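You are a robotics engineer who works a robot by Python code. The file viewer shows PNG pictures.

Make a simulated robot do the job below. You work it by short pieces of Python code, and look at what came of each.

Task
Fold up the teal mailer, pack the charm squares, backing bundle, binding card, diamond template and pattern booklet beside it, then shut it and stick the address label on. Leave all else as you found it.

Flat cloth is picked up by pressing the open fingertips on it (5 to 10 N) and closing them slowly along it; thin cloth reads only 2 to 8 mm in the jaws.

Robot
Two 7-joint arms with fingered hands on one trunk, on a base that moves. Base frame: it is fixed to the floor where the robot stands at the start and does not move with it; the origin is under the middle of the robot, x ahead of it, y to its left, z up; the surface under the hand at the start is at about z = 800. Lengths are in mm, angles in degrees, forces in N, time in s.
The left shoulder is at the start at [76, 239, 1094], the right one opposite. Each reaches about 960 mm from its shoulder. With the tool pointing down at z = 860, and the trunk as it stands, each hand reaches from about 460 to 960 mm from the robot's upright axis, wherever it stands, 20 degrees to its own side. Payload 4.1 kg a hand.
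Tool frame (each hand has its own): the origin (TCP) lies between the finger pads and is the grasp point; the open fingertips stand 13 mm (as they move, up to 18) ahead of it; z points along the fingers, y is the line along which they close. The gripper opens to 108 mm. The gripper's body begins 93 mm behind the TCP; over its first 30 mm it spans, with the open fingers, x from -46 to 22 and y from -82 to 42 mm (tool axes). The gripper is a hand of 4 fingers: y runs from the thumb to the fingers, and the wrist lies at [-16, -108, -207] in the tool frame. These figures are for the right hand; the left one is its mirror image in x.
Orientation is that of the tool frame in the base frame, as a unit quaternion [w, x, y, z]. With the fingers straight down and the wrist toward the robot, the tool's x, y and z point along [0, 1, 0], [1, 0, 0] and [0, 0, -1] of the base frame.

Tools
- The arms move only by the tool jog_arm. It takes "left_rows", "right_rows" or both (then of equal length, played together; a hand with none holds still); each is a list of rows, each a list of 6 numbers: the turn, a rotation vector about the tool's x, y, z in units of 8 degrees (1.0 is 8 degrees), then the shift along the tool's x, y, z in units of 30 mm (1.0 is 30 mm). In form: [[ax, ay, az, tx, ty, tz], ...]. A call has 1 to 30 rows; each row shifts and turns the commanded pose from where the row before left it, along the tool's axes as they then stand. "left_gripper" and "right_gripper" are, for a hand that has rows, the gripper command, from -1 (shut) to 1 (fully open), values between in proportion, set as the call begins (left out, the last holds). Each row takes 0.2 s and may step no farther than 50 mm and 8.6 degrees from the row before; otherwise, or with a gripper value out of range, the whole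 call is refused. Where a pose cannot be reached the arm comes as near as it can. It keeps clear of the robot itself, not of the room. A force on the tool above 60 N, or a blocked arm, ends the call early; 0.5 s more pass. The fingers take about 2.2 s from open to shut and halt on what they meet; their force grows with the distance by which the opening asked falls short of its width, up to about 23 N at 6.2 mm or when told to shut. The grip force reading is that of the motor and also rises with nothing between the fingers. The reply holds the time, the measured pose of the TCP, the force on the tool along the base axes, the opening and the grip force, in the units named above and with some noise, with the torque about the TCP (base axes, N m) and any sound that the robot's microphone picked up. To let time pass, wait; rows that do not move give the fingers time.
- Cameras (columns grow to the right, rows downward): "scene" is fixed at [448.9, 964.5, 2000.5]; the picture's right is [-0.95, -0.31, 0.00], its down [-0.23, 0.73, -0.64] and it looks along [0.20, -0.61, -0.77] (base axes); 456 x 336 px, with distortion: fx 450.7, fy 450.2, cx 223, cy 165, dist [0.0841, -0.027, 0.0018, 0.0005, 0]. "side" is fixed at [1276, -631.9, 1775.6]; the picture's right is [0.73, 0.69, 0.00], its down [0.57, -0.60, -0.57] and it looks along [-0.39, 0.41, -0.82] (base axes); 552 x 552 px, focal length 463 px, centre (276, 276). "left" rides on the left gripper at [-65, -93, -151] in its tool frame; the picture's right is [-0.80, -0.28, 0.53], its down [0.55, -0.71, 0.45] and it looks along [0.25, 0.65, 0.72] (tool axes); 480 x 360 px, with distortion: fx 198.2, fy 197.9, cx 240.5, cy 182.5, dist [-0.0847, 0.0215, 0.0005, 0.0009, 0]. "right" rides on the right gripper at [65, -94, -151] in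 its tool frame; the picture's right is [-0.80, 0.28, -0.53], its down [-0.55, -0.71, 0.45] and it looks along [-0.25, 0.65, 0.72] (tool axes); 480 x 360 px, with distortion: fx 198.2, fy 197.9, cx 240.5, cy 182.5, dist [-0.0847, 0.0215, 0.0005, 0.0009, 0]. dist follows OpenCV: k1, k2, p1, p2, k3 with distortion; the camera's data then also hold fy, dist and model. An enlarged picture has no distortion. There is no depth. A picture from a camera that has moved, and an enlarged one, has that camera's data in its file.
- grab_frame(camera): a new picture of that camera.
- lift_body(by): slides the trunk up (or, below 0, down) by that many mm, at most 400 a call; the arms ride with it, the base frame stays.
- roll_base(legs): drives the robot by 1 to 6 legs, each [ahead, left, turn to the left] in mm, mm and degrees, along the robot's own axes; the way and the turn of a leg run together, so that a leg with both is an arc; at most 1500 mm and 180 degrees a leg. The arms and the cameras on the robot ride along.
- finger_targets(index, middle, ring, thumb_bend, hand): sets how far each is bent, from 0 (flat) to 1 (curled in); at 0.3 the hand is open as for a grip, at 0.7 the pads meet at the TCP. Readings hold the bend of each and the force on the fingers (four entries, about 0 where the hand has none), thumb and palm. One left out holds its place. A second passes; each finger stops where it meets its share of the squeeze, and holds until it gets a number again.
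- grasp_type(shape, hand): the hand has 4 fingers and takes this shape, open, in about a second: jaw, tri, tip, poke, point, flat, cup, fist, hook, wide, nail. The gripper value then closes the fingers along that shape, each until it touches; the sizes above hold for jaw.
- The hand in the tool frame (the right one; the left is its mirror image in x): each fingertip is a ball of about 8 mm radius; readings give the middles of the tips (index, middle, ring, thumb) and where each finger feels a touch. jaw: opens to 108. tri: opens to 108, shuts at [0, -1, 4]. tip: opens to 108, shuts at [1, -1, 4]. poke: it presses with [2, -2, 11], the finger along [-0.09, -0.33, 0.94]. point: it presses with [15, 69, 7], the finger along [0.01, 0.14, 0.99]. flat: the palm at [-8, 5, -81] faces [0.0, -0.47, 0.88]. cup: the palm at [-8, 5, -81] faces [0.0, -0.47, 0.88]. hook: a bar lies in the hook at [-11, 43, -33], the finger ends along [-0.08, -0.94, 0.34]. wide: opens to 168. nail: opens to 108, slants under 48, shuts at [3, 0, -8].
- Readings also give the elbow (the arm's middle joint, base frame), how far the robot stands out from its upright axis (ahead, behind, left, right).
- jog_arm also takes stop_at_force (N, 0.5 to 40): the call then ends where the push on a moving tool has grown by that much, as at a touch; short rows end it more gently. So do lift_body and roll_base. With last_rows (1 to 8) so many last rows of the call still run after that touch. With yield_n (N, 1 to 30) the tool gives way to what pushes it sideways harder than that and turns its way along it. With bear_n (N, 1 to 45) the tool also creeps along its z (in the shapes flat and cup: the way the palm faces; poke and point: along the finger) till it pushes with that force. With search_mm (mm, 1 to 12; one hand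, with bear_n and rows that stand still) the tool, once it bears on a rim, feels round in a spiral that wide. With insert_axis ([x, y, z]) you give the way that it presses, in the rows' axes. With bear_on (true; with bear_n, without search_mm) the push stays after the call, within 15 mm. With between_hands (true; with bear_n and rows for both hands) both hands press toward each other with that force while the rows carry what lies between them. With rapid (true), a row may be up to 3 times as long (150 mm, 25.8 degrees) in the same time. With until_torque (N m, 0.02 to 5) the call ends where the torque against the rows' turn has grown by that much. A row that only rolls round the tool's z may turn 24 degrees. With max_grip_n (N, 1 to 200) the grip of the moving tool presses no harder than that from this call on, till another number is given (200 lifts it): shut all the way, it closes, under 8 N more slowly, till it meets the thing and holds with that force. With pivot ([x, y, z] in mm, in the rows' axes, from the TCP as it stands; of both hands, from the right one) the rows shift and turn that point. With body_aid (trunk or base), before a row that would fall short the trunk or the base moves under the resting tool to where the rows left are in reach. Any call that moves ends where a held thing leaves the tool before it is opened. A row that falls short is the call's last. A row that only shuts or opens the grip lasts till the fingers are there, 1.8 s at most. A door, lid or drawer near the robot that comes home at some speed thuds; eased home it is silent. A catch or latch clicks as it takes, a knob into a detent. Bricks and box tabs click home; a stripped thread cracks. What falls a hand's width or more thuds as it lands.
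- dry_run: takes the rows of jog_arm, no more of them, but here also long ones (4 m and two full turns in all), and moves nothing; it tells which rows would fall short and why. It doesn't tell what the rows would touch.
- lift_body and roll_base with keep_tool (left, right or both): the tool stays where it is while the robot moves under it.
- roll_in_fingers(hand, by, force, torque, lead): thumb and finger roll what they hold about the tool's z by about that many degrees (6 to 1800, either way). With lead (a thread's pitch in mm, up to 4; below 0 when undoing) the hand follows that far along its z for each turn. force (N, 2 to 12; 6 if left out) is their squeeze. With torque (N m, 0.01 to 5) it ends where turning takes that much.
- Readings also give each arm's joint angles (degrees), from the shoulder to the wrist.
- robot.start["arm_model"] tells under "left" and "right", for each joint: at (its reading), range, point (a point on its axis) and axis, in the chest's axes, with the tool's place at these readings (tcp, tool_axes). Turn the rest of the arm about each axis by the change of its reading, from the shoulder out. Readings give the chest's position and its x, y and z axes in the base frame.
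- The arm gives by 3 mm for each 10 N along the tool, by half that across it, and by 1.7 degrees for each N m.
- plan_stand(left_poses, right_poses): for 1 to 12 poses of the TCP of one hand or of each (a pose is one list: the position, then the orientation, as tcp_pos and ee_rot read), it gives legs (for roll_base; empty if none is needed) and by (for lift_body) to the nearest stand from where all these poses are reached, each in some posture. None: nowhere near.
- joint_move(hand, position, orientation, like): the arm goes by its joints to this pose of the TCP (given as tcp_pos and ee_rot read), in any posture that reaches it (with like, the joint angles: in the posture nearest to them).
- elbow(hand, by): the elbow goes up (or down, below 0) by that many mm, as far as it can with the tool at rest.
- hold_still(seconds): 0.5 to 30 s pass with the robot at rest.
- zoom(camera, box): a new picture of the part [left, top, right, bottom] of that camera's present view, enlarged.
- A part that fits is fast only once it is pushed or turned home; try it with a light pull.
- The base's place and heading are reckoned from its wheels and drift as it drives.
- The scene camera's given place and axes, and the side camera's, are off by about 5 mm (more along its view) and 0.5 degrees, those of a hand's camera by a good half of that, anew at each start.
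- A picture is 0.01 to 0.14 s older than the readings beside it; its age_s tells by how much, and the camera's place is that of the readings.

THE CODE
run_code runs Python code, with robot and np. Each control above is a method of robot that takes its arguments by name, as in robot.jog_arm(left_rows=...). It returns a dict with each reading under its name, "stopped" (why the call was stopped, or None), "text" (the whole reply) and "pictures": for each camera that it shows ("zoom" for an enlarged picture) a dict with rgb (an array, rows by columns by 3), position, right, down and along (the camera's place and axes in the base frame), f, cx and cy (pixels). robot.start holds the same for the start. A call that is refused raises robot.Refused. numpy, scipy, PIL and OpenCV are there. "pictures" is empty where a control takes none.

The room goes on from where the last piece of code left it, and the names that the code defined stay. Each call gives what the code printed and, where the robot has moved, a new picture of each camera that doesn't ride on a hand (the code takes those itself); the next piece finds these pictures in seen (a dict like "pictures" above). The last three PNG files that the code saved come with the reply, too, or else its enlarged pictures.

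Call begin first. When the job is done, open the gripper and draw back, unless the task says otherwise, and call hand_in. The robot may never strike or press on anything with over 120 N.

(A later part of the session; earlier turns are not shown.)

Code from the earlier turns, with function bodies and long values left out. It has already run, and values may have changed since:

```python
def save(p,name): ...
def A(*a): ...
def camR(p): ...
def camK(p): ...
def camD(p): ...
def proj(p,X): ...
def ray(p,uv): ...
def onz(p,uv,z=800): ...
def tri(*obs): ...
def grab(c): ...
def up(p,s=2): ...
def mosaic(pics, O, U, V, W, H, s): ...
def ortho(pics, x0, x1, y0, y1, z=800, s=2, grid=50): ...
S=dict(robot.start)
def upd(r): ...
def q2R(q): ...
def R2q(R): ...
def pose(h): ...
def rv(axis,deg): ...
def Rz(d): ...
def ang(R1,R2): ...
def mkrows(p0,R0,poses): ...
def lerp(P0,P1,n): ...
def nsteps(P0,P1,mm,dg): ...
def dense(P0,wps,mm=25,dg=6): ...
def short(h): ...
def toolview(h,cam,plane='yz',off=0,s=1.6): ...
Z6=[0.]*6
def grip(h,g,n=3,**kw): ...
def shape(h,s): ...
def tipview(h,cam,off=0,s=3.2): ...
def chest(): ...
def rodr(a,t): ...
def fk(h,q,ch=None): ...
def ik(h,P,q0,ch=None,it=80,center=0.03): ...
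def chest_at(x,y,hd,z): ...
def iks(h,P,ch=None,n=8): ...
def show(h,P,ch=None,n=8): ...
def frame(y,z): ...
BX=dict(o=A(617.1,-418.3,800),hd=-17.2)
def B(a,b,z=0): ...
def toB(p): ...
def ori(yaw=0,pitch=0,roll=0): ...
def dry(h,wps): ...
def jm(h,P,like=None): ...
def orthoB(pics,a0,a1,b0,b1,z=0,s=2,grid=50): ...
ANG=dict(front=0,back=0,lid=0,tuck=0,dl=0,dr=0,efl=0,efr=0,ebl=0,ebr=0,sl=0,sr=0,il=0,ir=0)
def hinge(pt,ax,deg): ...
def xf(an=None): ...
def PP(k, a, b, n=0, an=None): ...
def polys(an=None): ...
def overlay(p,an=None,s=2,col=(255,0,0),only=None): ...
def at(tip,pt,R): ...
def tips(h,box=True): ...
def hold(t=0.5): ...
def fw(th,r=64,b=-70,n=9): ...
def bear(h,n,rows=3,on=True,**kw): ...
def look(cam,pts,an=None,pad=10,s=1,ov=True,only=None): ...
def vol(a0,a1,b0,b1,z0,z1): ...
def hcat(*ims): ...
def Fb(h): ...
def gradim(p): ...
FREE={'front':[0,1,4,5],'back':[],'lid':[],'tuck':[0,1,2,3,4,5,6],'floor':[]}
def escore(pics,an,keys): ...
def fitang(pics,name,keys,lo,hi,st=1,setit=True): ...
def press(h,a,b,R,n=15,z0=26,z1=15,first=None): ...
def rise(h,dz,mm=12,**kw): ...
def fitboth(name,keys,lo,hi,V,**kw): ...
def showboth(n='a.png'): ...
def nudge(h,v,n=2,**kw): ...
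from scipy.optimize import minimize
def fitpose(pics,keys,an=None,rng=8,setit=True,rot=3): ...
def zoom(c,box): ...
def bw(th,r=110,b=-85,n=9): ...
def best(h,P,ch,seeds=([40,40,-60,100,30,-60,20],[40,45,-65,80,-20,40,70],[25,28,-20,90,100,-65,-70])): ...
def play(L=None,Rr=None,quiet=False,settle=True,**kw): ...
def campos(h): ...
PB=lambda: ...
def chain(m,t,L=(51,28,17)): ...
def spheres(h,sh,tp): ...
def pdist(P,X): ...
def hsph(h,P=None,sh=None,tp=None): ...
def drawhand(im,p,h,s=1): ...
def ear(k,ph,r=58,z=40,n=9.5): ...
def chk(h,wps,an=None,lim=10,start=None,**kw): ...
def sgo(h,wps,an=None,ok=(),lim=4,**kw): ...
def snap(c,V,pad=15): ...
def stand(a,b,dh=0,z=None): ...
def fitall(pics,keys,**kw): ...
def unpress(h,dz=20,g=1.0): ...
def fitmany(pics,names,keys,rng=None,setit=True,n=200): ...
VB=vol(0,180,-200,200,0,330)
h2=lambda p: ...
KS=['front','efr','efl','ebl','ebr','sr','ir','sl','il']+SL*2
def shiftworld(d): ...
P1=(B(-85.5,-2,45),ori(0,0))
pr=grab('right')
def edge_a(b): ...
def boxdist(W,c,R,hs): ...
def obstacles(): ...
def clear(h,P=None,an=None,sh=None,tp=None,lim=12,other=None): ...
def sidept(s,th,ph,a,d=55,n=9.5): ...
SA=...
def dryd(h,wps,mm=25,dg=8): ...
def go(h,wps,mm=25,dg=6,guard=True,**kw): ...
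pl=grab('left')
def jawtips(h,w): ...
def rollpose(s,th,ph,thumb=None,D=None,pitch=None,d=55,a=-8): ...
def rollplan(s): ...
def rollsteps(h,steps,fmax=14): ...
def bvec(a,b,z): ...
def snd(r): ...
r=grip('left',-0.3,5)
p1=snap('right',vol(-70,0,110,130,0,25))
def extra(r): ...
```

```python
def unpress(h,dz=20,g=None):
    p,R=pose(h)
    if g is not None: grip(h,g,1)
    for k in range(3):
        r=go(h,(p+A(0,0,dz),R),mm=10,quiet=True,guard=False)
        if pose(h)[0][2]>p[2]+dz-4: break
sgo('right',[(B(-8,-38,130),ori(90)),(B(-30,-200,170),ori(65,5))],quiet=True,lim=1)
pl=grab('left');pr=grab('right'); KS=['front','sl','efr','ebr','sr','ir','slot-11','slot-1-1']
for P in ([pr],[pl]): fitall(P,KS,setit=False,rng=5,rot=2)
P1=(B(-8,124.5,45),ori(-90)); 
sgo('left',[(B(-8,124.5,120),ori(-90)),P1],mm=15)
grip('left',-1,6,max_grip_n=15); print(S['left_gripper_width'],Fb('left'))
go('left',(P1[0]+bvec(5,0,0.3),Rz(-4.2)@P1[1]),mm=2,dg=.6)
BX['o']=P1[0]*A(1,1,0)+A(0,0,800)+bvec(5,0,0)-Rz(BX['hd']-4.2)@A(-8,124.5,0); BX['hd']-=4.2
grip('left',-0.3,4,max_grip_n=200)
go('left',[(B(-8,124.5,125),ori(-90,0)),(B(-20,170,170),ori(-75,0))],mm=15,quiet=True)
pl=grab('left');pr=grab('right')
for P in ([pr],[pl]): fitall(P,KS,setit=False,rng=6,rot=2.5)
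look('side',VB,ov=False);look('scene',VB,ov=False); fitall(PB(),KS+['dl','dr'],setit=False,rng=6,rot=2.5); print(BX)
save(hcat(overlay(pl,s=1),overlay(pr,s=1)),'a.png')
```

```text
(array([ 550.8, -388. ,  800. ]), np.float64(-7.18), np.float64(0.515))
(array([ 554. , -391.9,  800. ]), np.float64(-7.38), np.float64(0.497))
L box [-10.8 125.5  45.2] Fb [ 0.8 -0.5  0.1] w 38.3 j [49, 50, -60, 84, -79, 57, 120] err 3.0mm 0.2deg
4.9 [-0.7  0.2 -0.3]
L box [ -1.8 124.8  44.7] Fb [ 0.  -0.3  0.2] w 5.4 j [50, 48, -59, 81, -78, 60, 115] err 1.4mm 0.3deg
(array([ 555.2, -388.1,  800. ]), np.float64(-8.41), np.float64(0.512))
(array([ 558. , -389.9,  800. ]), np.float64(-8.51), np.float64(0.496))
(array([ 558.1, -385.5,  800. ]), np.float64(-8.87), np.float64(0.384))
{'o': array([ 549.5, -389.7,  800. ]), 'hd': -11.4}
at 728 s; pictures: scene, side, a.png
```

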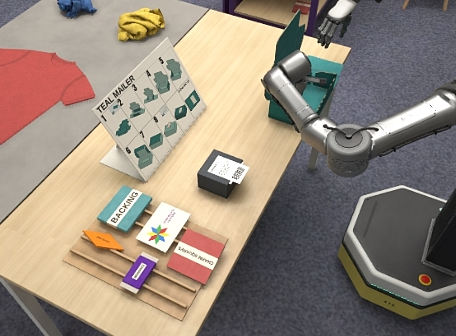

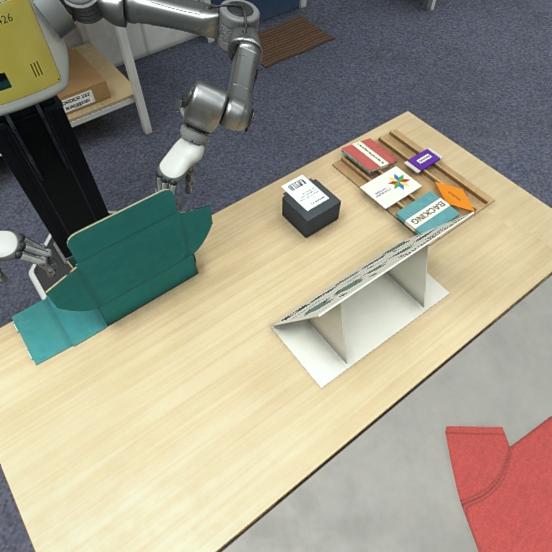

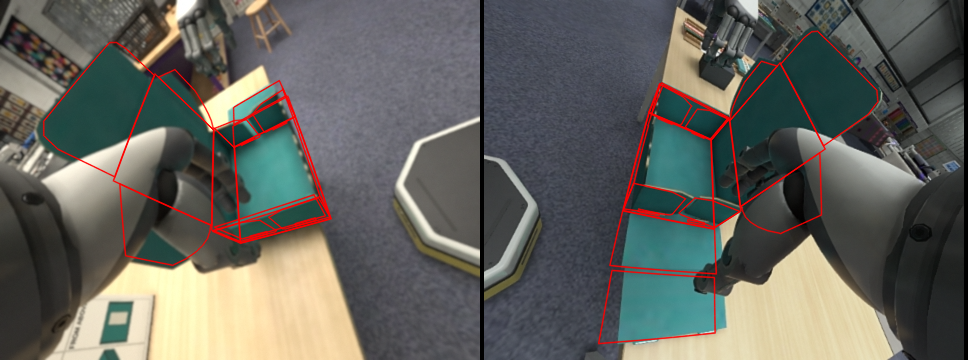

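```python
BX.update(o=A(556.6,-389,800),hd=-8.5)
P1=(B(-8,124.5,45),ori(-90)); 
sgo('left',[(B(-8,124.5,120),ori(-90)),P1],mm=15,quiet=True)
grip('left',-1,6,max_grip_n=15)
go('left',(P1[0]+bvec(0,0,0.3),Rz(-7)@P1[1]),mm=2,dg=.8,quiet=True)
BX['o']=P1[0]*A(1,1,0)+A(0,0,800)-Rz(BX['hd']-4)@A(-8,124.5,0); BX['hd']-=4
grip('left',-0.3,4,max_grip_n=200)
go('left',[(B(-8,124.5,125),ori(-90,0)),(B(-20,170,170),ori(-75,0))],mm=15,quiet=True)
def handfit(keys,rng=6,rot=2.5):
    global pl,pr
    pl=grab('left');pr=grab('right')
    rs=[fitall([P],keys,setit=False,rng=rng,rot=rot) for P in(pr,pl)]
    BX.update(o=(rs[0][0]+rs[1][0])/2,hd=float(rs[0][1]+rs[1][1])/2)
    save(hcat(overlay(pl,s=1),overlay(pr,s=1)),'a.png')
handfit(KS,8,3.5); print([ (b,round(edge_a(b),1)) for b in (-297,-127,127)])
```

```text
(array([ 546. , -387.4,  800. ]), np.float64(-12.29), np.float64(0.507))
(array([ 548.6, -389.5,  800. ]), np.float64(-12.0), np.float64(0.491))
[(-297, np.float64(-40.0)), (-127, np.float64(-48.2)), (127, np.float64(-60.3))]
at 741 s; pictures: scene, side, a.png
```

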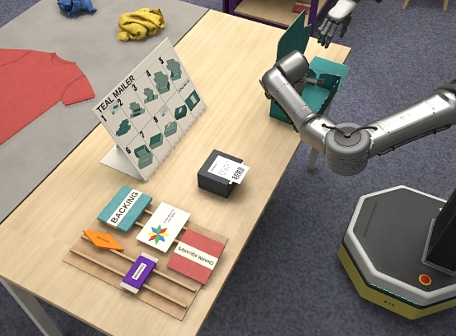

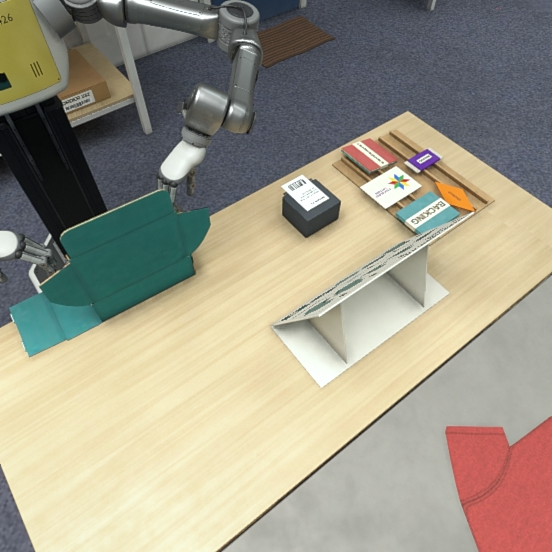

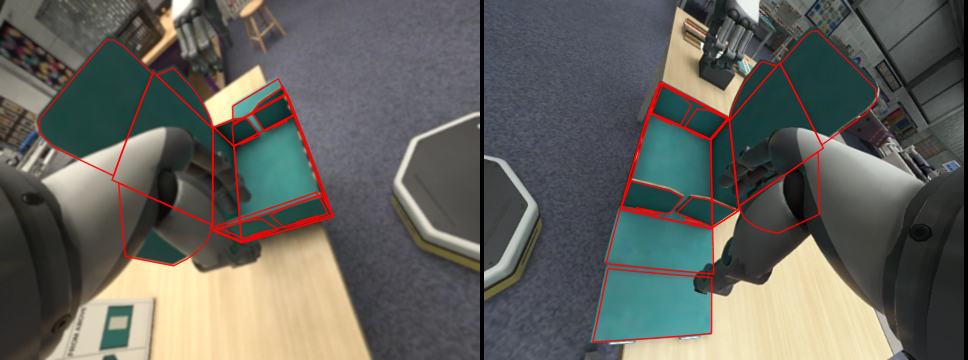

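```python
grip('left',0.5,2)
sgo('left',[(B(-8,120,135),ori(-88)),(B(-6,42,125),ori(-90,1)),(B(-6,42,40),ori(-90,1))],quiet=True)
press('left',-6,42,ori(-90,1),22); print(tips('left'))
sgo('right',(B(-100,-280,170),ori(50,10)),quiet=True); shape('right','flat'); hold(1); FT=A(S['right_fingertips'][1])
P=at(FT,B(-200,-330,100),ori(30,30)); sgo('right',P)
q,e,_=ik('right',P,[-40,45,-15,115,-30,20,50]); print(q,e)
if np.abs(q-S['right_joint angles']).max()>60: jm('right',P,q); hold()
FT=A(S['right_fingertips'][1]); print(FT)
w=[at(FT,B(-115,-280,-16),ori(25,42)),at(FT,B(-62,-272,-16),ori(25,42)),at(FT,B(-62,-272,10),ori(27,41))]
SAR=[(th,ph,a,-yw,pt) for th,ph,a,yw,pt in SA[:-1]]+[(90,110,-12,90,-10)]
wa=[at(FT,sidept('r',th,ph,a),ori(yw,pt)) for th,ph,a,yw,pt in SAR]
print(dryd('right',w+wa),chk('right',w[:2]))
for (th,ph,*_),P in zip(SAR,wa): print(th,ph,clear('right',P,dict(sr=th,ir=ph),other=hsph('left')))
```

```text
L p=[ 549.9 -347.3  815.1] F=[-2.6  2.  23.2] w=81.4 j=[52, 39, -64, 76, -81, 55, 118] [0.1, 9.7, 0.0, 0.1, 14.1, 0.1]
[[-14.3  -7.6  11.3]
 [  4.4  -6.1  11.9]
 [ 20.8  -7.9  16. ]
 [  0.3  91.5  12. ]]
R box [-279.5 -361.9   24.2] Fb [-0.1 -0.2  0.3] w 103.8 j [-50, 41, 0, 120, -56, 20, 82] err 3.4mm 0.2deg
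[-51.2  46.6  -5.7 122.9 -41.   12.9  67.6] 1.1049088973608479e-12
[-11.6 113.9 -21.1]
every row is in reach {'ir:ring2': 4.0}
12 8 ['ir:idx3 -0']
28 20 ['ir:idx3 -2']
50 26 ['ir:mid3 0']
70 28 ['ir:mid3 0']
88 30 ['ir:mid3 0']
90 55 ['ir:mid3 0']
90 80 ['ir:mid3 0']
90 100 ['efr:th3 9', 'sr:th3 4', 'ir:mid3 0']
90 110 ['efr:th3 9', 'sr:th3 4', 'ir:mid3 0']
at 758 s; pictures: scene, side
```

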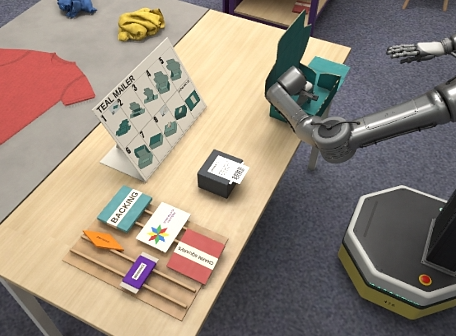

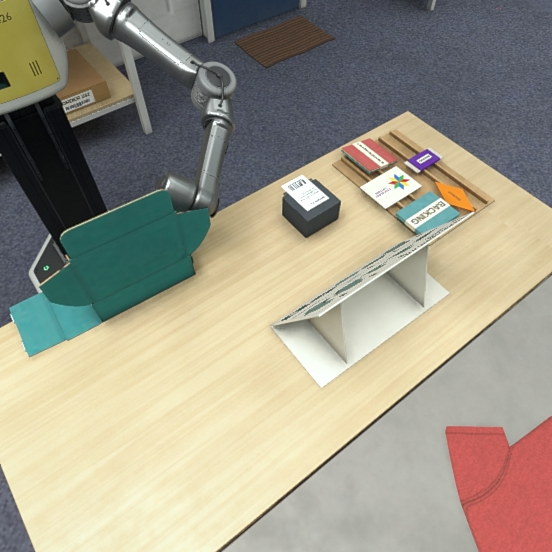

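```python
sgo('right',w[0],quiet=True); FT=A(S['right_fingertips'][1])
go('right',at(FT,B(-62,-272,-16),ori(25,42)),mm=8,quiet=True); print(tips('right'))
wa=[at(FT,sidept('r',th,ph,a),ori(yw,pt)) for th,ph,a,yw,pt in SAR]
go('right',[at(FT,B(-62,-272,10),ori(27,41))]+wa[:3],mm=6,dg=4); print(S['right_finger forces'])
go('right',wa[3:5],mm=6,dg=4); print(S['right_finger forces'],Fb('left'))
VR=vol(-90,90,-220,-50,0,170)
look('side',VR,ov=False);look('scene',VR,ov=False); ANG.update(sr=89,ir=28); showboth(); save(hcat(overlay(grab('left'),s=1),overlay(grab('right'),s=1)),'b.png')
```

```text
[[ -81.2 -253.9  -17.7]
 [ -61.4 -271.2  -14.5]
 [ -60.3 -297.8  -17.1]
 [-117.7 -269.4  -47.5]]
R box [ -72.4 -280.5   42.5] Fb [-0.8 -0.3 -1. ] w 103.8 j [1, 53, -21, 93, -55, 48, 91] err 1.2mm 0.4deg
[0.0, 0.6, 0.0, 0.1, 0.0, 0.0]
R box [ -34.8 -210.3   86.4] Fb [-0.5 -2.  -0.6] w 103.8 j [26, 56, -36, 90, -65, 57, 104] err 1.7mm 0.5deg
[0.0, 1.1, 0.0, 0.0, 0.0, 0.1] [-1.4  3.9 21.9]
at 775 s; pictures: scene, side, a.png, b.png
```

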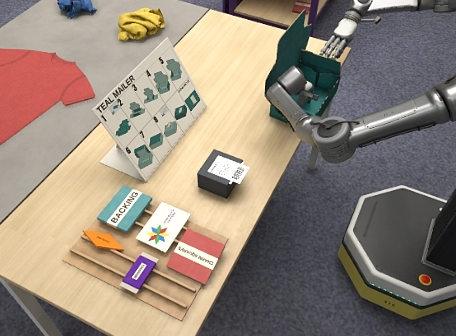

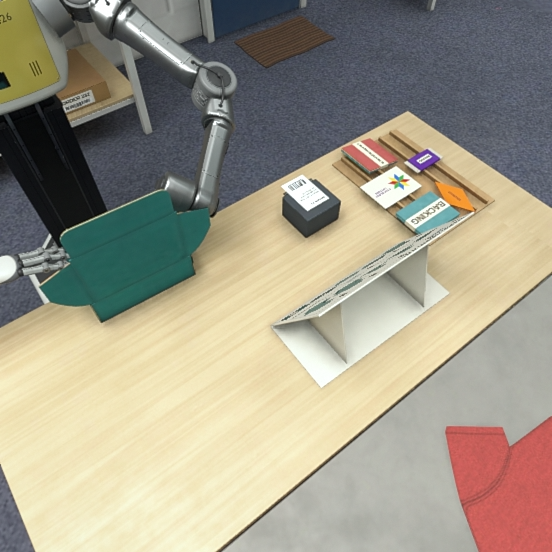

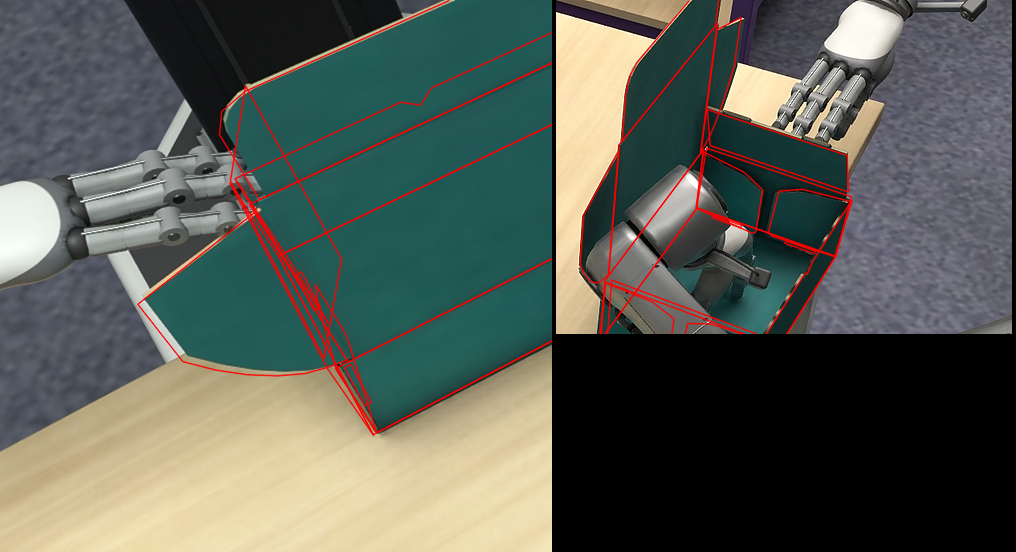

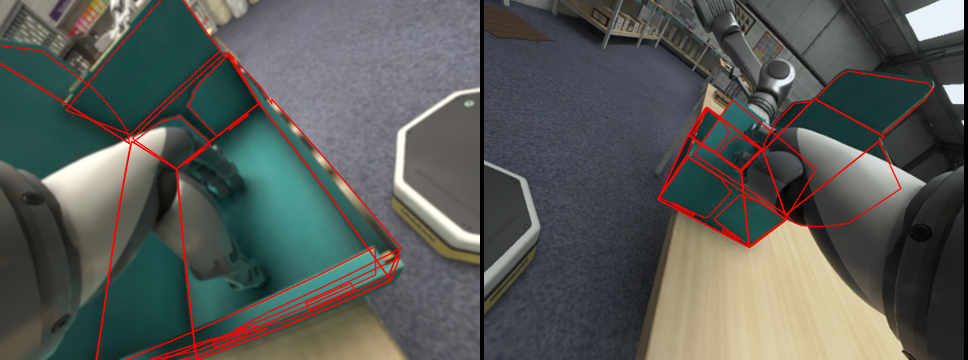

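```python
FT=A(S['right_fingertips'][1])
for th,ph,a,yw,pt in SAR[5:]:
    go('right',at(FT,sidept('r',th,ph,a),ori(yw,pt)),mm=6,dg=4,quiet=True); print(ph,tips('right')[1],Fb('right'),S['right_finger forces'])
    if np.linalg.norm(Fb('right'))>8: break
go('right',[at(FT,B(-12,-70,115),ori(90,0)),at(FT,B(-12,-110,170),ori(90,5)),at(FT,B(-12,-230,230),ori(88,12))],mm=12,quiet=True)
ANG.update(sr=67,ir=56); pr=grab('right'); look('scene',VR,ov=False); look('side',VR,ov=False); fitmany([pr]+PB(),['sr','ir'],['sr','ir'],rng=[12,15])
shape('right','jaw'); grip('right',0.45,5)
pre,fin=rollplan('r'); print(dryd('right',[x[2] for x in pre+fin]))
P0=pre[0][2]
sgo('right',[(P0[0]+bvec(0,-30,25),P0[1])],quiet=True)
go('right',[x[2] for x in pre],mm=6,dg=4); print(S['right_finger forces'])
rollsteps('right',fin[:7])
save(hcat(overlay(grab('left'),dict(sr=90,ir=156),s=1),overlay(grab('right'),dict(sr=90,ir=156),s=1)),'b.png')
```

```text
55 [-14.  -85.1 130.3] [-0.5  0.1  3.3] [0.1, 2.5, 0.0, 0.0, 0.1, 0.0]
80 [-11.6 -71.8 107.1] [-1.  -1.1  2.6] [0.0, 1.9, 0.0, 0.1, 0.0, 0.0]
100 [-11.8 -68.3  87.8] [ 0.2 -0.7  2.6] [0.0, 1.7, 0.1, 0.0, 0.0, 0.0]
110 [-11.  -65.   78.4] [0.7 0.5 1.3] [0.0, 1.4, 0.1, 0.1, 0.1, 0.0]
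{'sr': 69.0, 'ir': 66.7} 0.4
every row is in reach
R box [  -5.9 -109.3   77.1] Fb [-1.2  0.   1.3] w 77.2 j [34, 44, -42, 82, -63, 56, 100] err 2.7mm 0.6deg
[0.0, 0.8, 0.0, 0.0, 0.1, 0.0]
103 w 70.1 mid [ -0.9 -65.8  84.8] th [  -4.2 -146.2   53.8] F [ 0.7 -0.1  0.8] [0.0, 1.0, 0.1, 0.0, 0.0, 0.1]
112 w 60.3 mid [  2.4 -65.6  75.4] th [  -3.9 -139.8   51. ] F [-0.5  0.8  0.7] [0.4, 0.8, 0.0, 0.0, 0.0, 0.0]
121 w 51.5 mid [  2.5 -71.5  67.2] th [  -3.9 -136.2   51.1] F [ 0.1 -0.6  2.2] [0.7, 0.2, 0.7, 0.0, 0.9, 0.1]
130 w 47.9 mid [  1.9 -73.7  58.9] th [  -5.8 -136.3   49.1] F [ 0.4 -0.6  2.8] [1.4, 0.2, 0.5, 0.0, 0.6, 0.0]
139 w 42.0 mid [  1.  -78.8  50.5] th [  -7.2 -135.3   44.9] F [-1.4 -0.3  3.2] [1.1, 0.3, 0.8, 0.0, 0.7, 0.0]
148 w 35.6 mid [  2.5 -83.9  44. ] th [  -6.3 -135.1   41.1] F [-1.3  0.5  2.4] [1.1, 0.6, 0.3, 0.0, 1.0, 0.0]
156 w 30.5 mid [  2.6 -92.2  38.6] th [  -7.  -136.1   39.6] F [0.1 0.7 2. ] [1.0, 0.2, 0.4, 0.0, 0.9, 0.0]
at 808 s; pictures: scene, side, b.png
```

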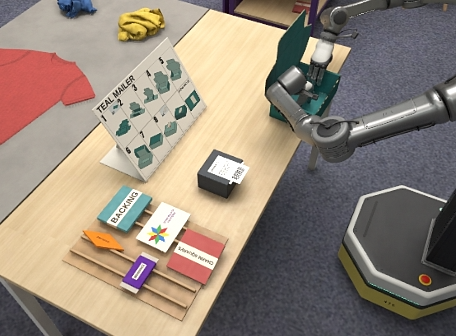

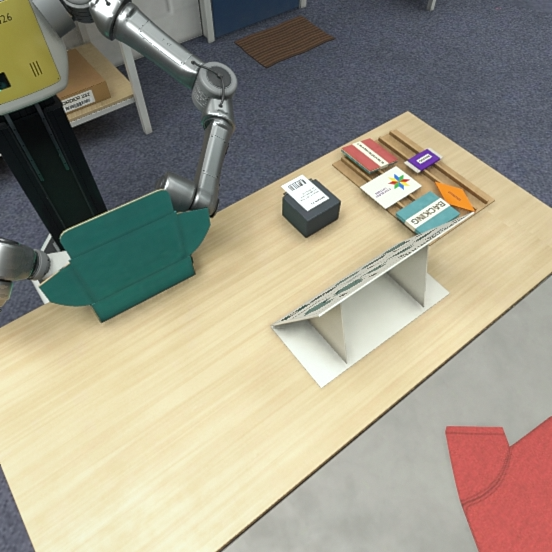

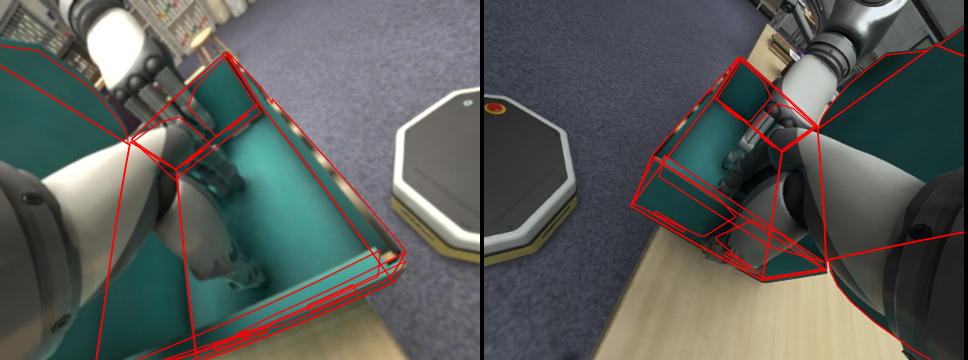

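```python
bear('left',32,6)
go('right',(B(-8,-113,19),ori(90,0)),mm=3,dg=2,right_gripper=33/54-1); print(tips('right'),S['right_finger forces'])
nudge('right',bvec(0,-4,0),2)
r=grip('right',-1,8); print(S['right_gripper_width'],S['right_finger forces'],Fb('right'))
for k in range(9):
    F=Fb('right'); v=(0,-1.5 if F[1]<4 else 0,1.2 if F[2]>-3 else 0)
    if v[1]==0 and v[2]==0: v=(0,-.7,.3)
    r=nudge('right',bvec(*v),3); t=tips('right'); print(k,S['right_gripper_width'],Fb('right'),S['right_finger forces'],t[1],t[3])
    if abs(t[1][1]-t[3][1])<22 or np.linalg.norm(Fb('right'))>16: break
save(up(snap('left',vol(-90,90,-130,-90,0,85)),2),'b.png')
```

```text
!! stopped in row 6 (right hand): the held thing left the tool; the commanded pose is now the measured one []
L p=[ 552.  -349.7  815.4] F=[-0.7 -0.8  4.6] w=79.9 j=[52, 39, -64, 77, -81, 54, 119] [0.1, 2.5, 0.0, 0.1, 1.8, 0.1]
R box [  -9.3 -113.6   20. ] Fb [ 0.7 -0.8  2.5] w 31.7 j [47, 45, -59, 83, -84, 55, 123] err 1.8mm 0.3deg
[[ -17.   -90.2   15.5]
 [   1.2  -90.3   16.3]
 [  16.9  -91.8   19.9]
 [  -8.6 -137.    16.7]] [0.3, 0.3, 0.6, 0.0, 1.7, 0.0]
25.2 [8.3, 4.2, 2.5, 0.0, 16.9, 0.0] [-0.7 -1.9 -0.8]
0 22.0 [-1.1 -1.4  0.3] [8.6, 4.0, 2.0, 0.1, 16.8, 0.0] [  1.9 -99.3  15.6] [  -8.7 -131.8   16.9]
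1 17.4 [ 0.5 -2.3 -1.6] [7.6, 4.4, 1.7, 0.0, 15.9, 0.0] [  -0.6 -103.7   17.7] [ -11.  -130.9   18. ]
2 13.0 [-0.7 -2.6 -1.5] [7.5, 3.7, 1.5, 0.1, 15.5, 0.0] [   1.5 -106.4   17.6] [  -9.  -128.1   19.6]
at 820 s; pictures: scene, side, b.png
```

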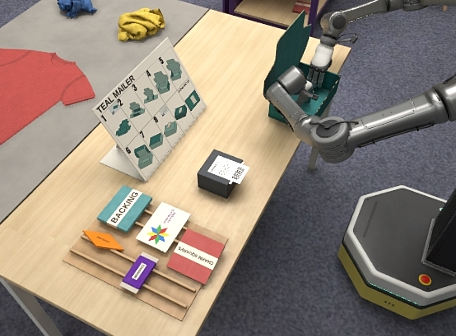

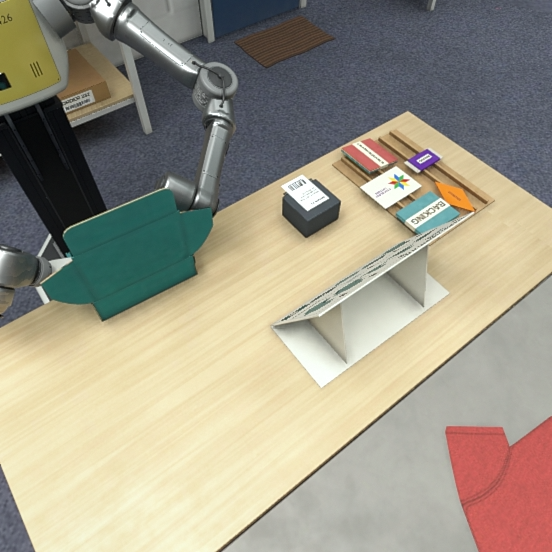

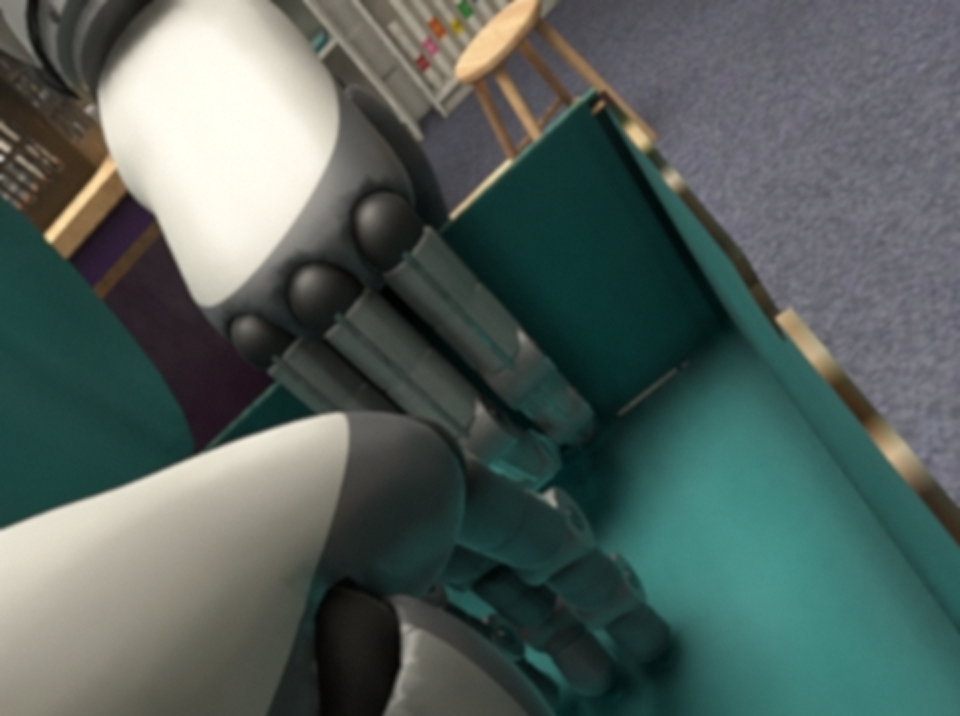

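```python
for k,v in enumerate([(0,-1,0.5),(0,-1,0),(0,0,-2),(0,0,-2),(0,0,-2),(0,0,-2)]):
    r=nudge('right',bvec(*v),3); t=tips('right'); print(k,S['right_gripper_width'],Fb('right'),t[1],t[3])
    if Fb('right')[2]>6: break
nudge('right',bvec(0,0,2),2)
r=grip('right',-0.3,5); print(S['right_finger forces'])
p,R=pose('right'); go('right',[(p+A(0,0,105),R),(B(-20,-170,170),ori(75,0))],mm=12,quiet=True)
unpress('left'); p,R=pose('left'); go('left',[(p+A(0,0,100),R),(B(-20,170,170),ori(-75,0))],mm=15,quiet=True)
ANG.update(sr=90,ir=180,efr=90,ebr=90); KS=['front','sl','sr','il','ir']
handfit(KS,10,4); print(BX)
save(up(snap('right',vol(-70,70,110,130,0,25)),2),'b.png'); save(up(snap('left',vol(-70,70,-130,-110,0,25)),2),'c.png')
```

```text
0 12.1 [ 0.3 -0.  -4.9] [   0.5 -107.3   19.2] [  -9.1 -129.2   20.5]
1 12.1 [ 0.   0.7 -4.4] [   1.3 -108.    18.3] [  -8.3 -130.    19.6]
2 12.1 [ 1.3 -0.9 -4.6] [   0.7 -108.2   17.2] [  -8.9 -130.2   18.5]
3 12.1 [ 0.   0.  -1.2] [   0.8 -108.5   15.6] [  -8.8 -130.5   16.9]
4 12.0 [-1.5 -1.3  1.1] [   1.9 -109.9   15.2] [  -8.7 -130.3   16.6]
  !! None ['heard: click, click']
5 11.8 [-2.6 -1.2  5.6] [   0.4 -110.4   13.6] [  -8.9 -130.8   14.8]
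  !! None ['heard: click, click']
[0.0, 0.0, 0.0, 0.0, 0.0, 0.0]
(array([ 548.4, -387.4,  800. ]), np.float64(-15.35), np.float64(0.445))
(array([ 551.9, -383. ,  800. ]), np.float64(-11.45), np.float64(0.492))
{'o': array([ 550.1, -385.2,  800. ]), 'hd': -13.399999999999999}
at 840 s; pictures: scene, side, a.png, b.png, c.png
```

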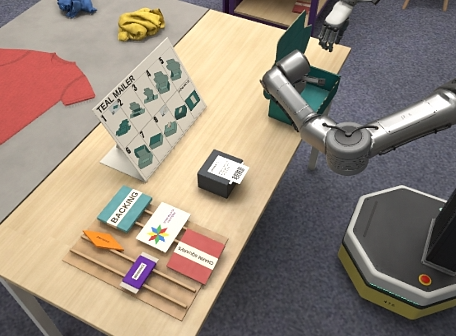

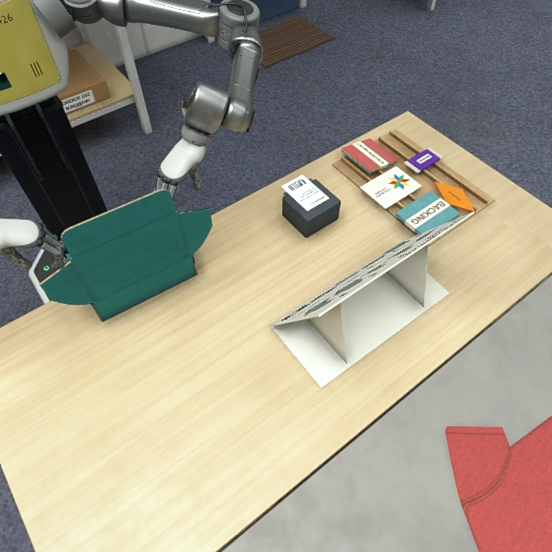

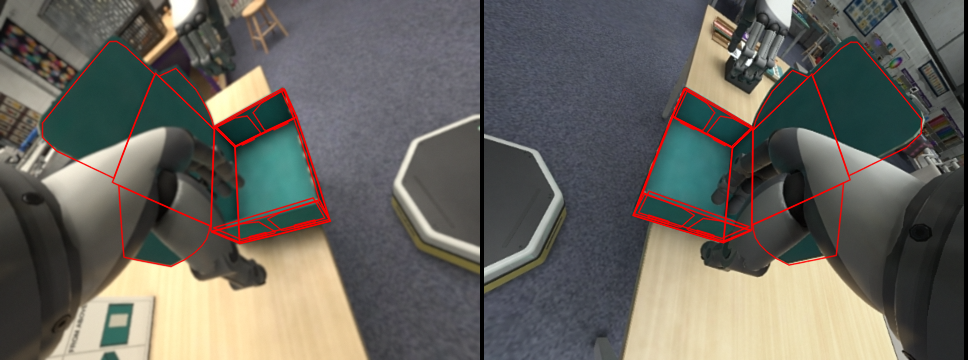

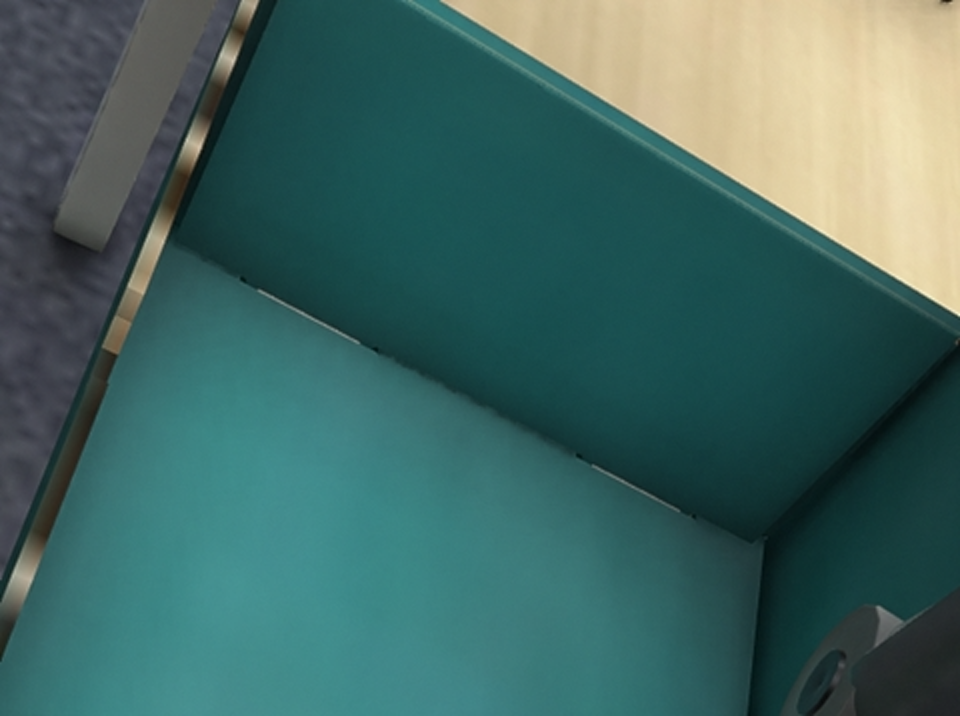

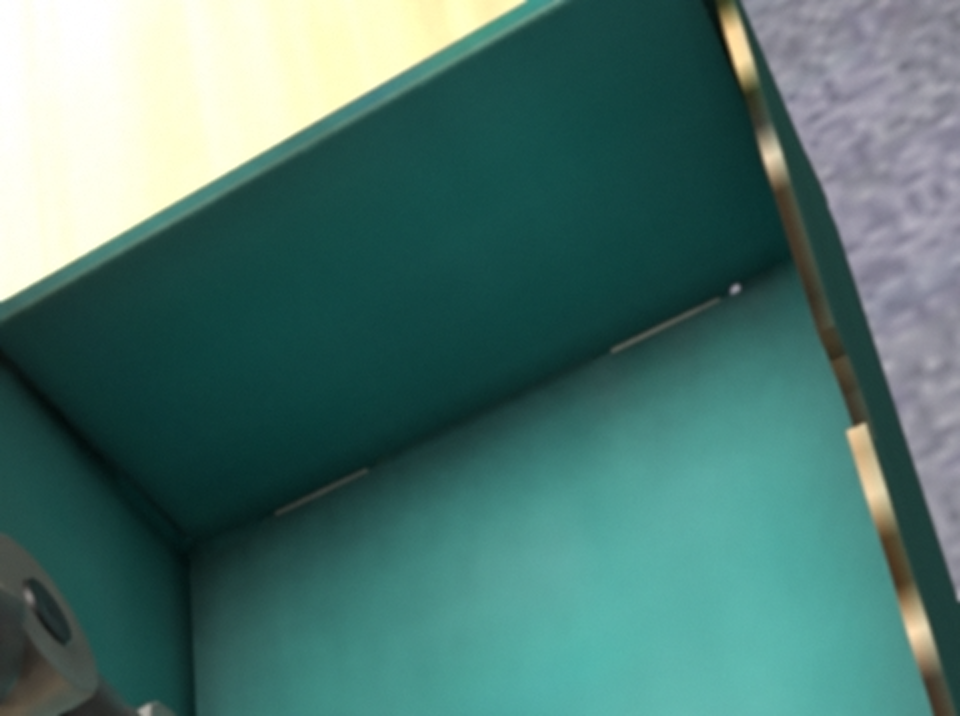

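```python
z1=zoom('side',[335,125,450,240]); z1b=zoom('side',[395,135,500,240]); z2=zoom('scene',[75,180,240,300])
save(up(z1,2),'a.png'); save(up(z1b,2),'b.png'); save(up(z2,2.5),'c.png')
```

```text
at 840 s; pictures: a.png, b.png, c.png
```

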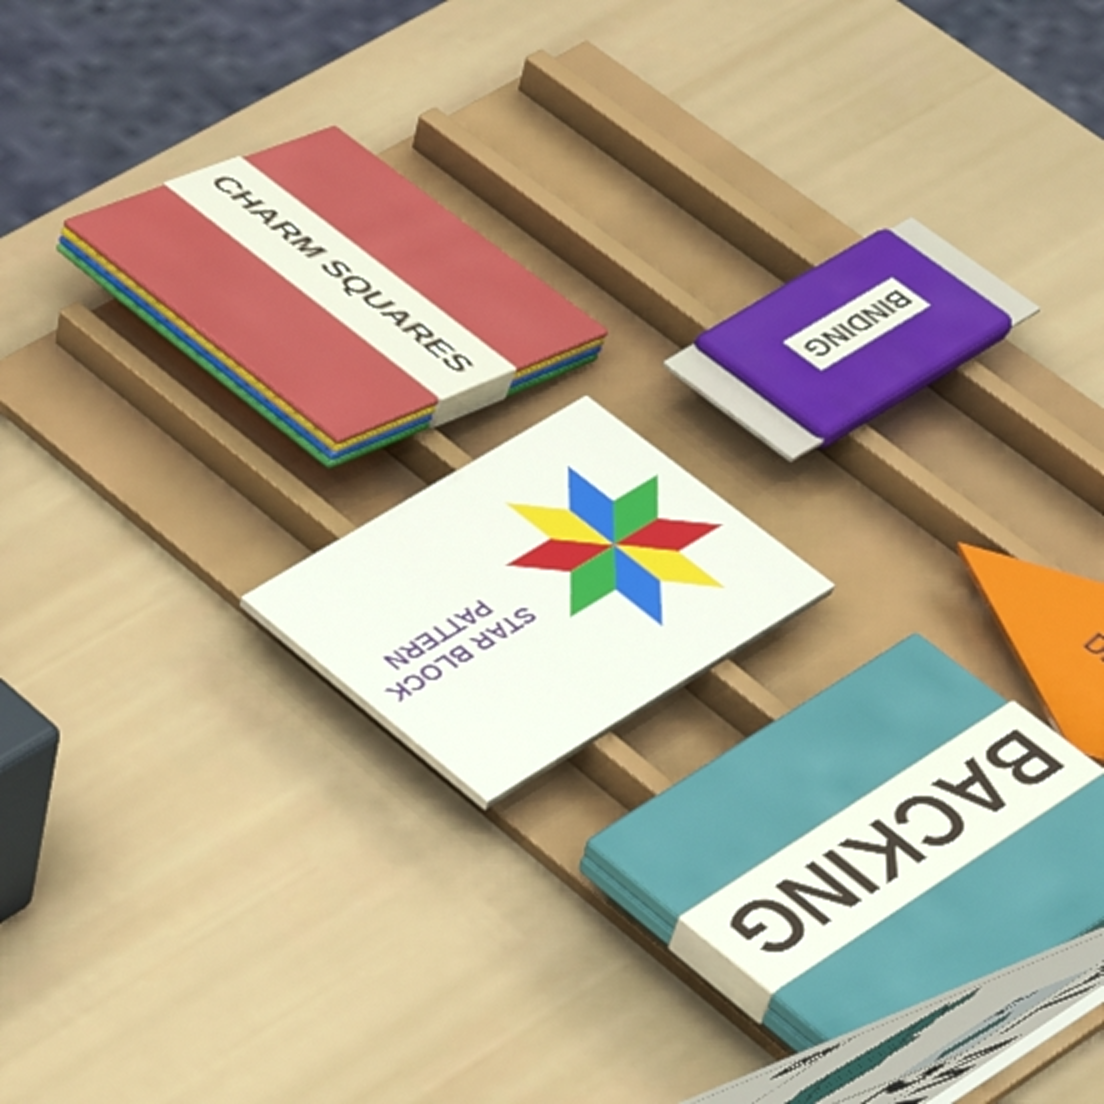

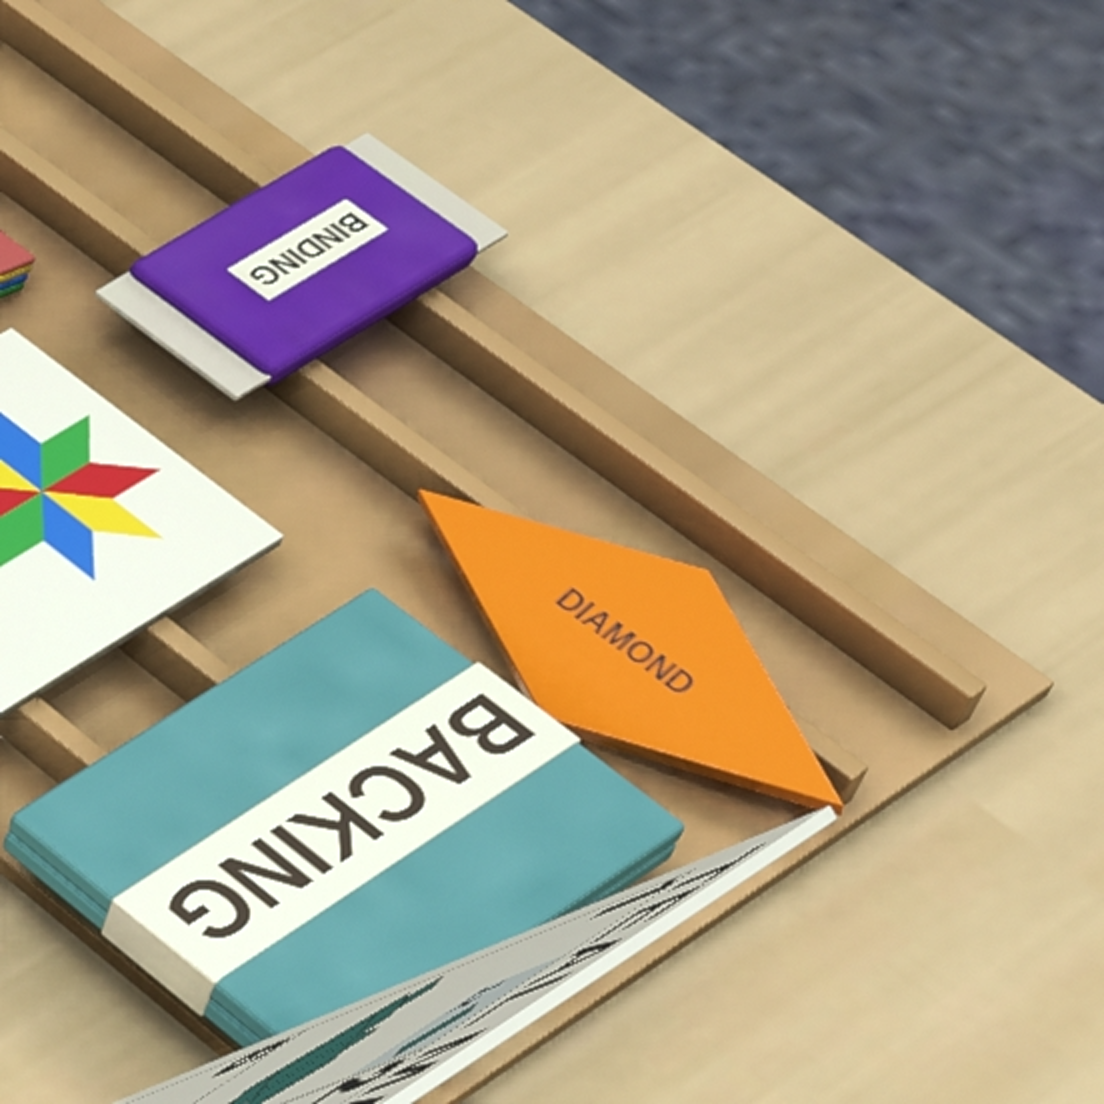

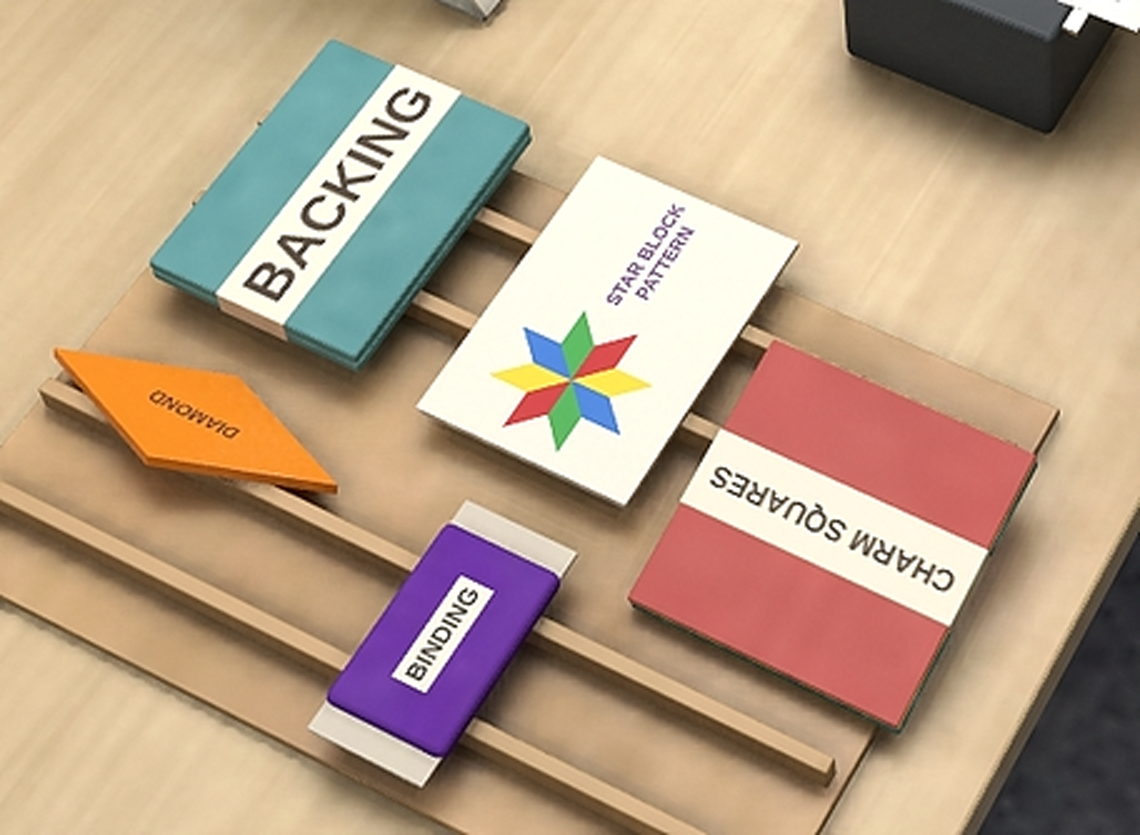

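```python
hs=lambda p,s:((p[0]+.5)/s-.5,(p[1]+.5)/s-.5)
M={'ch':[(z1,(64,222),(1035,453)),(z1,(334,126),(899,725)),(z1,(607,334),(629,600)),(z1,(337,442),(773,339))],
'bk':[(z1,(241,601),(799,242)),(z1,(586,396),(623,504)),(z1,(834,586),(417,407)),(z1,(486,803),(599,155))],
'ba':[(z1b,(9,826),(528,123)),(z1b,(372,588),(355,357)),(z1b,(683,826),(150,263))],
'bi':[(z1,(665,362),(577,553)),(z1,(911,219),(421,785)),(z1,(1041,310),(307,729)),(z1,(792,458),(468,501))],
'bt':[(z1,(785,343),(494,590)),(z1,(901,277),(425,693))],
'di':[(z1b,(419,489),(338,487)),(z1b,(709,569),(147,462)),(z1b,(842,806),(55,349)),(z1b,(553,720),(239,373))],
'rail':[(z1,(437,108),(832,762))],'board':[(z1,(0,362),(1058,410))]}
RK=dict(o=A(800,350,800),hd=-9.4)
def toK(p): return (A(p)-RK['o'])@Rz(RK['hd'])
def K(a,b,z=0): return RK['o']+Rz(RK['hd'])@A(a,b,z)
IT3={}
for k,L in M.items():
    X=[tri((p,hs(a,2)),(z2,hs(b,2.5))) for p,a,b in L]; IT3[k]=np.array([toK(x[0]) for x in X]); print(k,IT3[k].round(0).tolist(),[round(x[1][0],1) for x in X],[round(float(np.linalg.norm(IT3[k][i]-IT3[k][i-1])),1) for i in range(len(L))])
for nm,uv in (('rail1',(72,312)),('rail3',(428,114)),('rail4',(534,55)),('rail2',(445,445))): print(nm,toK(onz(z1,[hs(uv,2)],800+IT3['rail'][0][2])[0]))
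```

```text
ch [[-147.0, -50.0, 36.0], [-149.0, 74.0, 12.0], [-22.0, 75.0, 10.0], [-21.0, -50.0, 34.0]] [1.4, 1.7, 0.6, 0.3] [126.1, 126.7, 126.4, 127.4]
bk [[0.0, -107.0, 18.0], [0.0, 41.0, 18.0], [104.0, 42.0, 18.0], [105.0, -107.0, 19.0]] [0.8, 0.0, 0.1, 0.1] [104.7, 148.5, 104.4, 148.4]
ba [[140.0, -103.0, 26.0], [138.0, 37.0, 27.0], [247.0, 38.0, 27.0]] [0.4, 0.2, 1.1] [177.1, 140.4, 108.7]
bi [[5.0, 71.0, 20.0], [5.0, 185.0, 19.0], [59.0, 186.0, 18.0], [59.0, 71.0, 20.0]] [0.5, 0.0, 0.1, 0.3] [54.2, 114.4, 54.5, 115.2]
bt [[24.0, 103.0, 25.0], [25.0, 154.0, 25.0]] [0.5, 1.4] [51.6, 51.6]
di [[113.0, 88.0, 15.0], [187.0, 119.0, 25.0], [263.0, 88.0, 15.0], [190.0, 59.0, 6.0]] [0.2, 0.7, 1.2, 0.7] [83.0, 80.8, 81.8, 79.1]
rail [[-132.0, 103.0, 16.0]] [3.0] [0.0]
board [[-136.0, -87.0, 6.0]] [4.6] [0.0]
rail1 [-128.1  -59.2   16.1]
rail3 [-129.6  100.    16.1]
rail4 [-130.1  149.8   16.1]
rail2 [-12.2  -7.5  16.1]
at 840 s; pictures: none, as the robot has not moved
```

```python
FREE['floor']=[0,1,2,3]
def fitjoint(pics,keys,names=(),rng=6,rot=2,arng=5,setit=True,n=300,quiet=False):
    o0,h0=BX['o'].copy(),BX['hd']; a0=A([ANG[k] for k in names]+[0])[:-1]
    def f(x):
        BX['o']=o0+A(x[0],x[1],0); BX['hd']=h0+x[2]/3; return -escore(pics,dict(zip(names,a0+x[3:]/1.5)),keys)
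    m=3+len(names); sc=np.r_[rng,rng,rot*3,[arng*1.5]*len(names)]
    g=np.random.default_rng(0); c=[np.zeros(m)]+[g.uniform(-1,1,m)*sc for _ in range(n)]; c.sort(key=f)
    r=min([minimize(f,x,method='Nelder-Mead',options=dict(initial_simplex=np.vstack([x,x+2*np.eye(m)]),xatol=.15,fatol=2e-4,maxfev=400)) for x in c[:5]],key=lambda r:r.fun)
    f(r.x); an={k:round(float(v),1) for k,v in zip(names,a0+r.x[3:]/1.5)}; out=(BX['o'].copy(),round(float(BX['hd']),2),an,round(float(-r.fun),2))
    if setit: ANG.update(an)
    else: BX['o'],BX['hd']=o0,h0
    if not quiet: print(out)
    return out
BX['hd']=-11.5
KB=['floor','front','sl','sr','il','ir','dl','dr','tuck']
look('side',VB+vol(-90,90,-130,130,0,0),ov=False);look('scene',VB+vol(-90,90,-130,130,0,0),ov=False)
fitjoint(PB(),KB,['back','lid'],setit=False); fitjoint([pl,pr],KB,['back','lid','front'])
save(hcat(overlay(pl,s=1),overlay(pr,s=1)),'a.png')
def both(Lw,Rw,mm=20,dg=6,**kw):
    if isinstance(Lw,tuple): Lw=[Lw]
    if isinstance(Rw,tuple): Rw=[Rw]
    for h,w in(('left',Lw),('right',Rw)):
        d=dryd(h,w)
        if not d.startswith('every'): raise RuntimeError(d)
    L=[];R=[];pL,pR=pose('left'),pose('right')
    for a,b in zip(Lw,Rw):
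        n=max(nsteps(pL,a,mm,dg),nsteps(pR,b,mm,dg)); L+=lerp(pL,a,n); R+=lerp(pR,b,n); pL,pR=a,b
    return play(L,R,**kw)
def grip2(g,n=6,**kw):
    r=upd(robot.jog_arm(left_rows=[Z6]*n,right_rows=[Z6]*n,left_gripper=float(g),right_gripper=float(g),**kw))
    if r['stopped'] or extra(r): print('  !!',r['stopped'],extra(r))
    return r
print(edge_a(0))
```

```text
(array([ 554.3, -380.2,  800. ]), -14.16, {'back': 92.7, 'lid': -4.3}, 0.36)
(array([ 546.3, -384. ,  800. ]), -13.71, {'back': 88.3, 'lid': 1.5, 'front': 91.6}, 0.45)
-52.581645332882694
at 840 s; pictures: a.png
```

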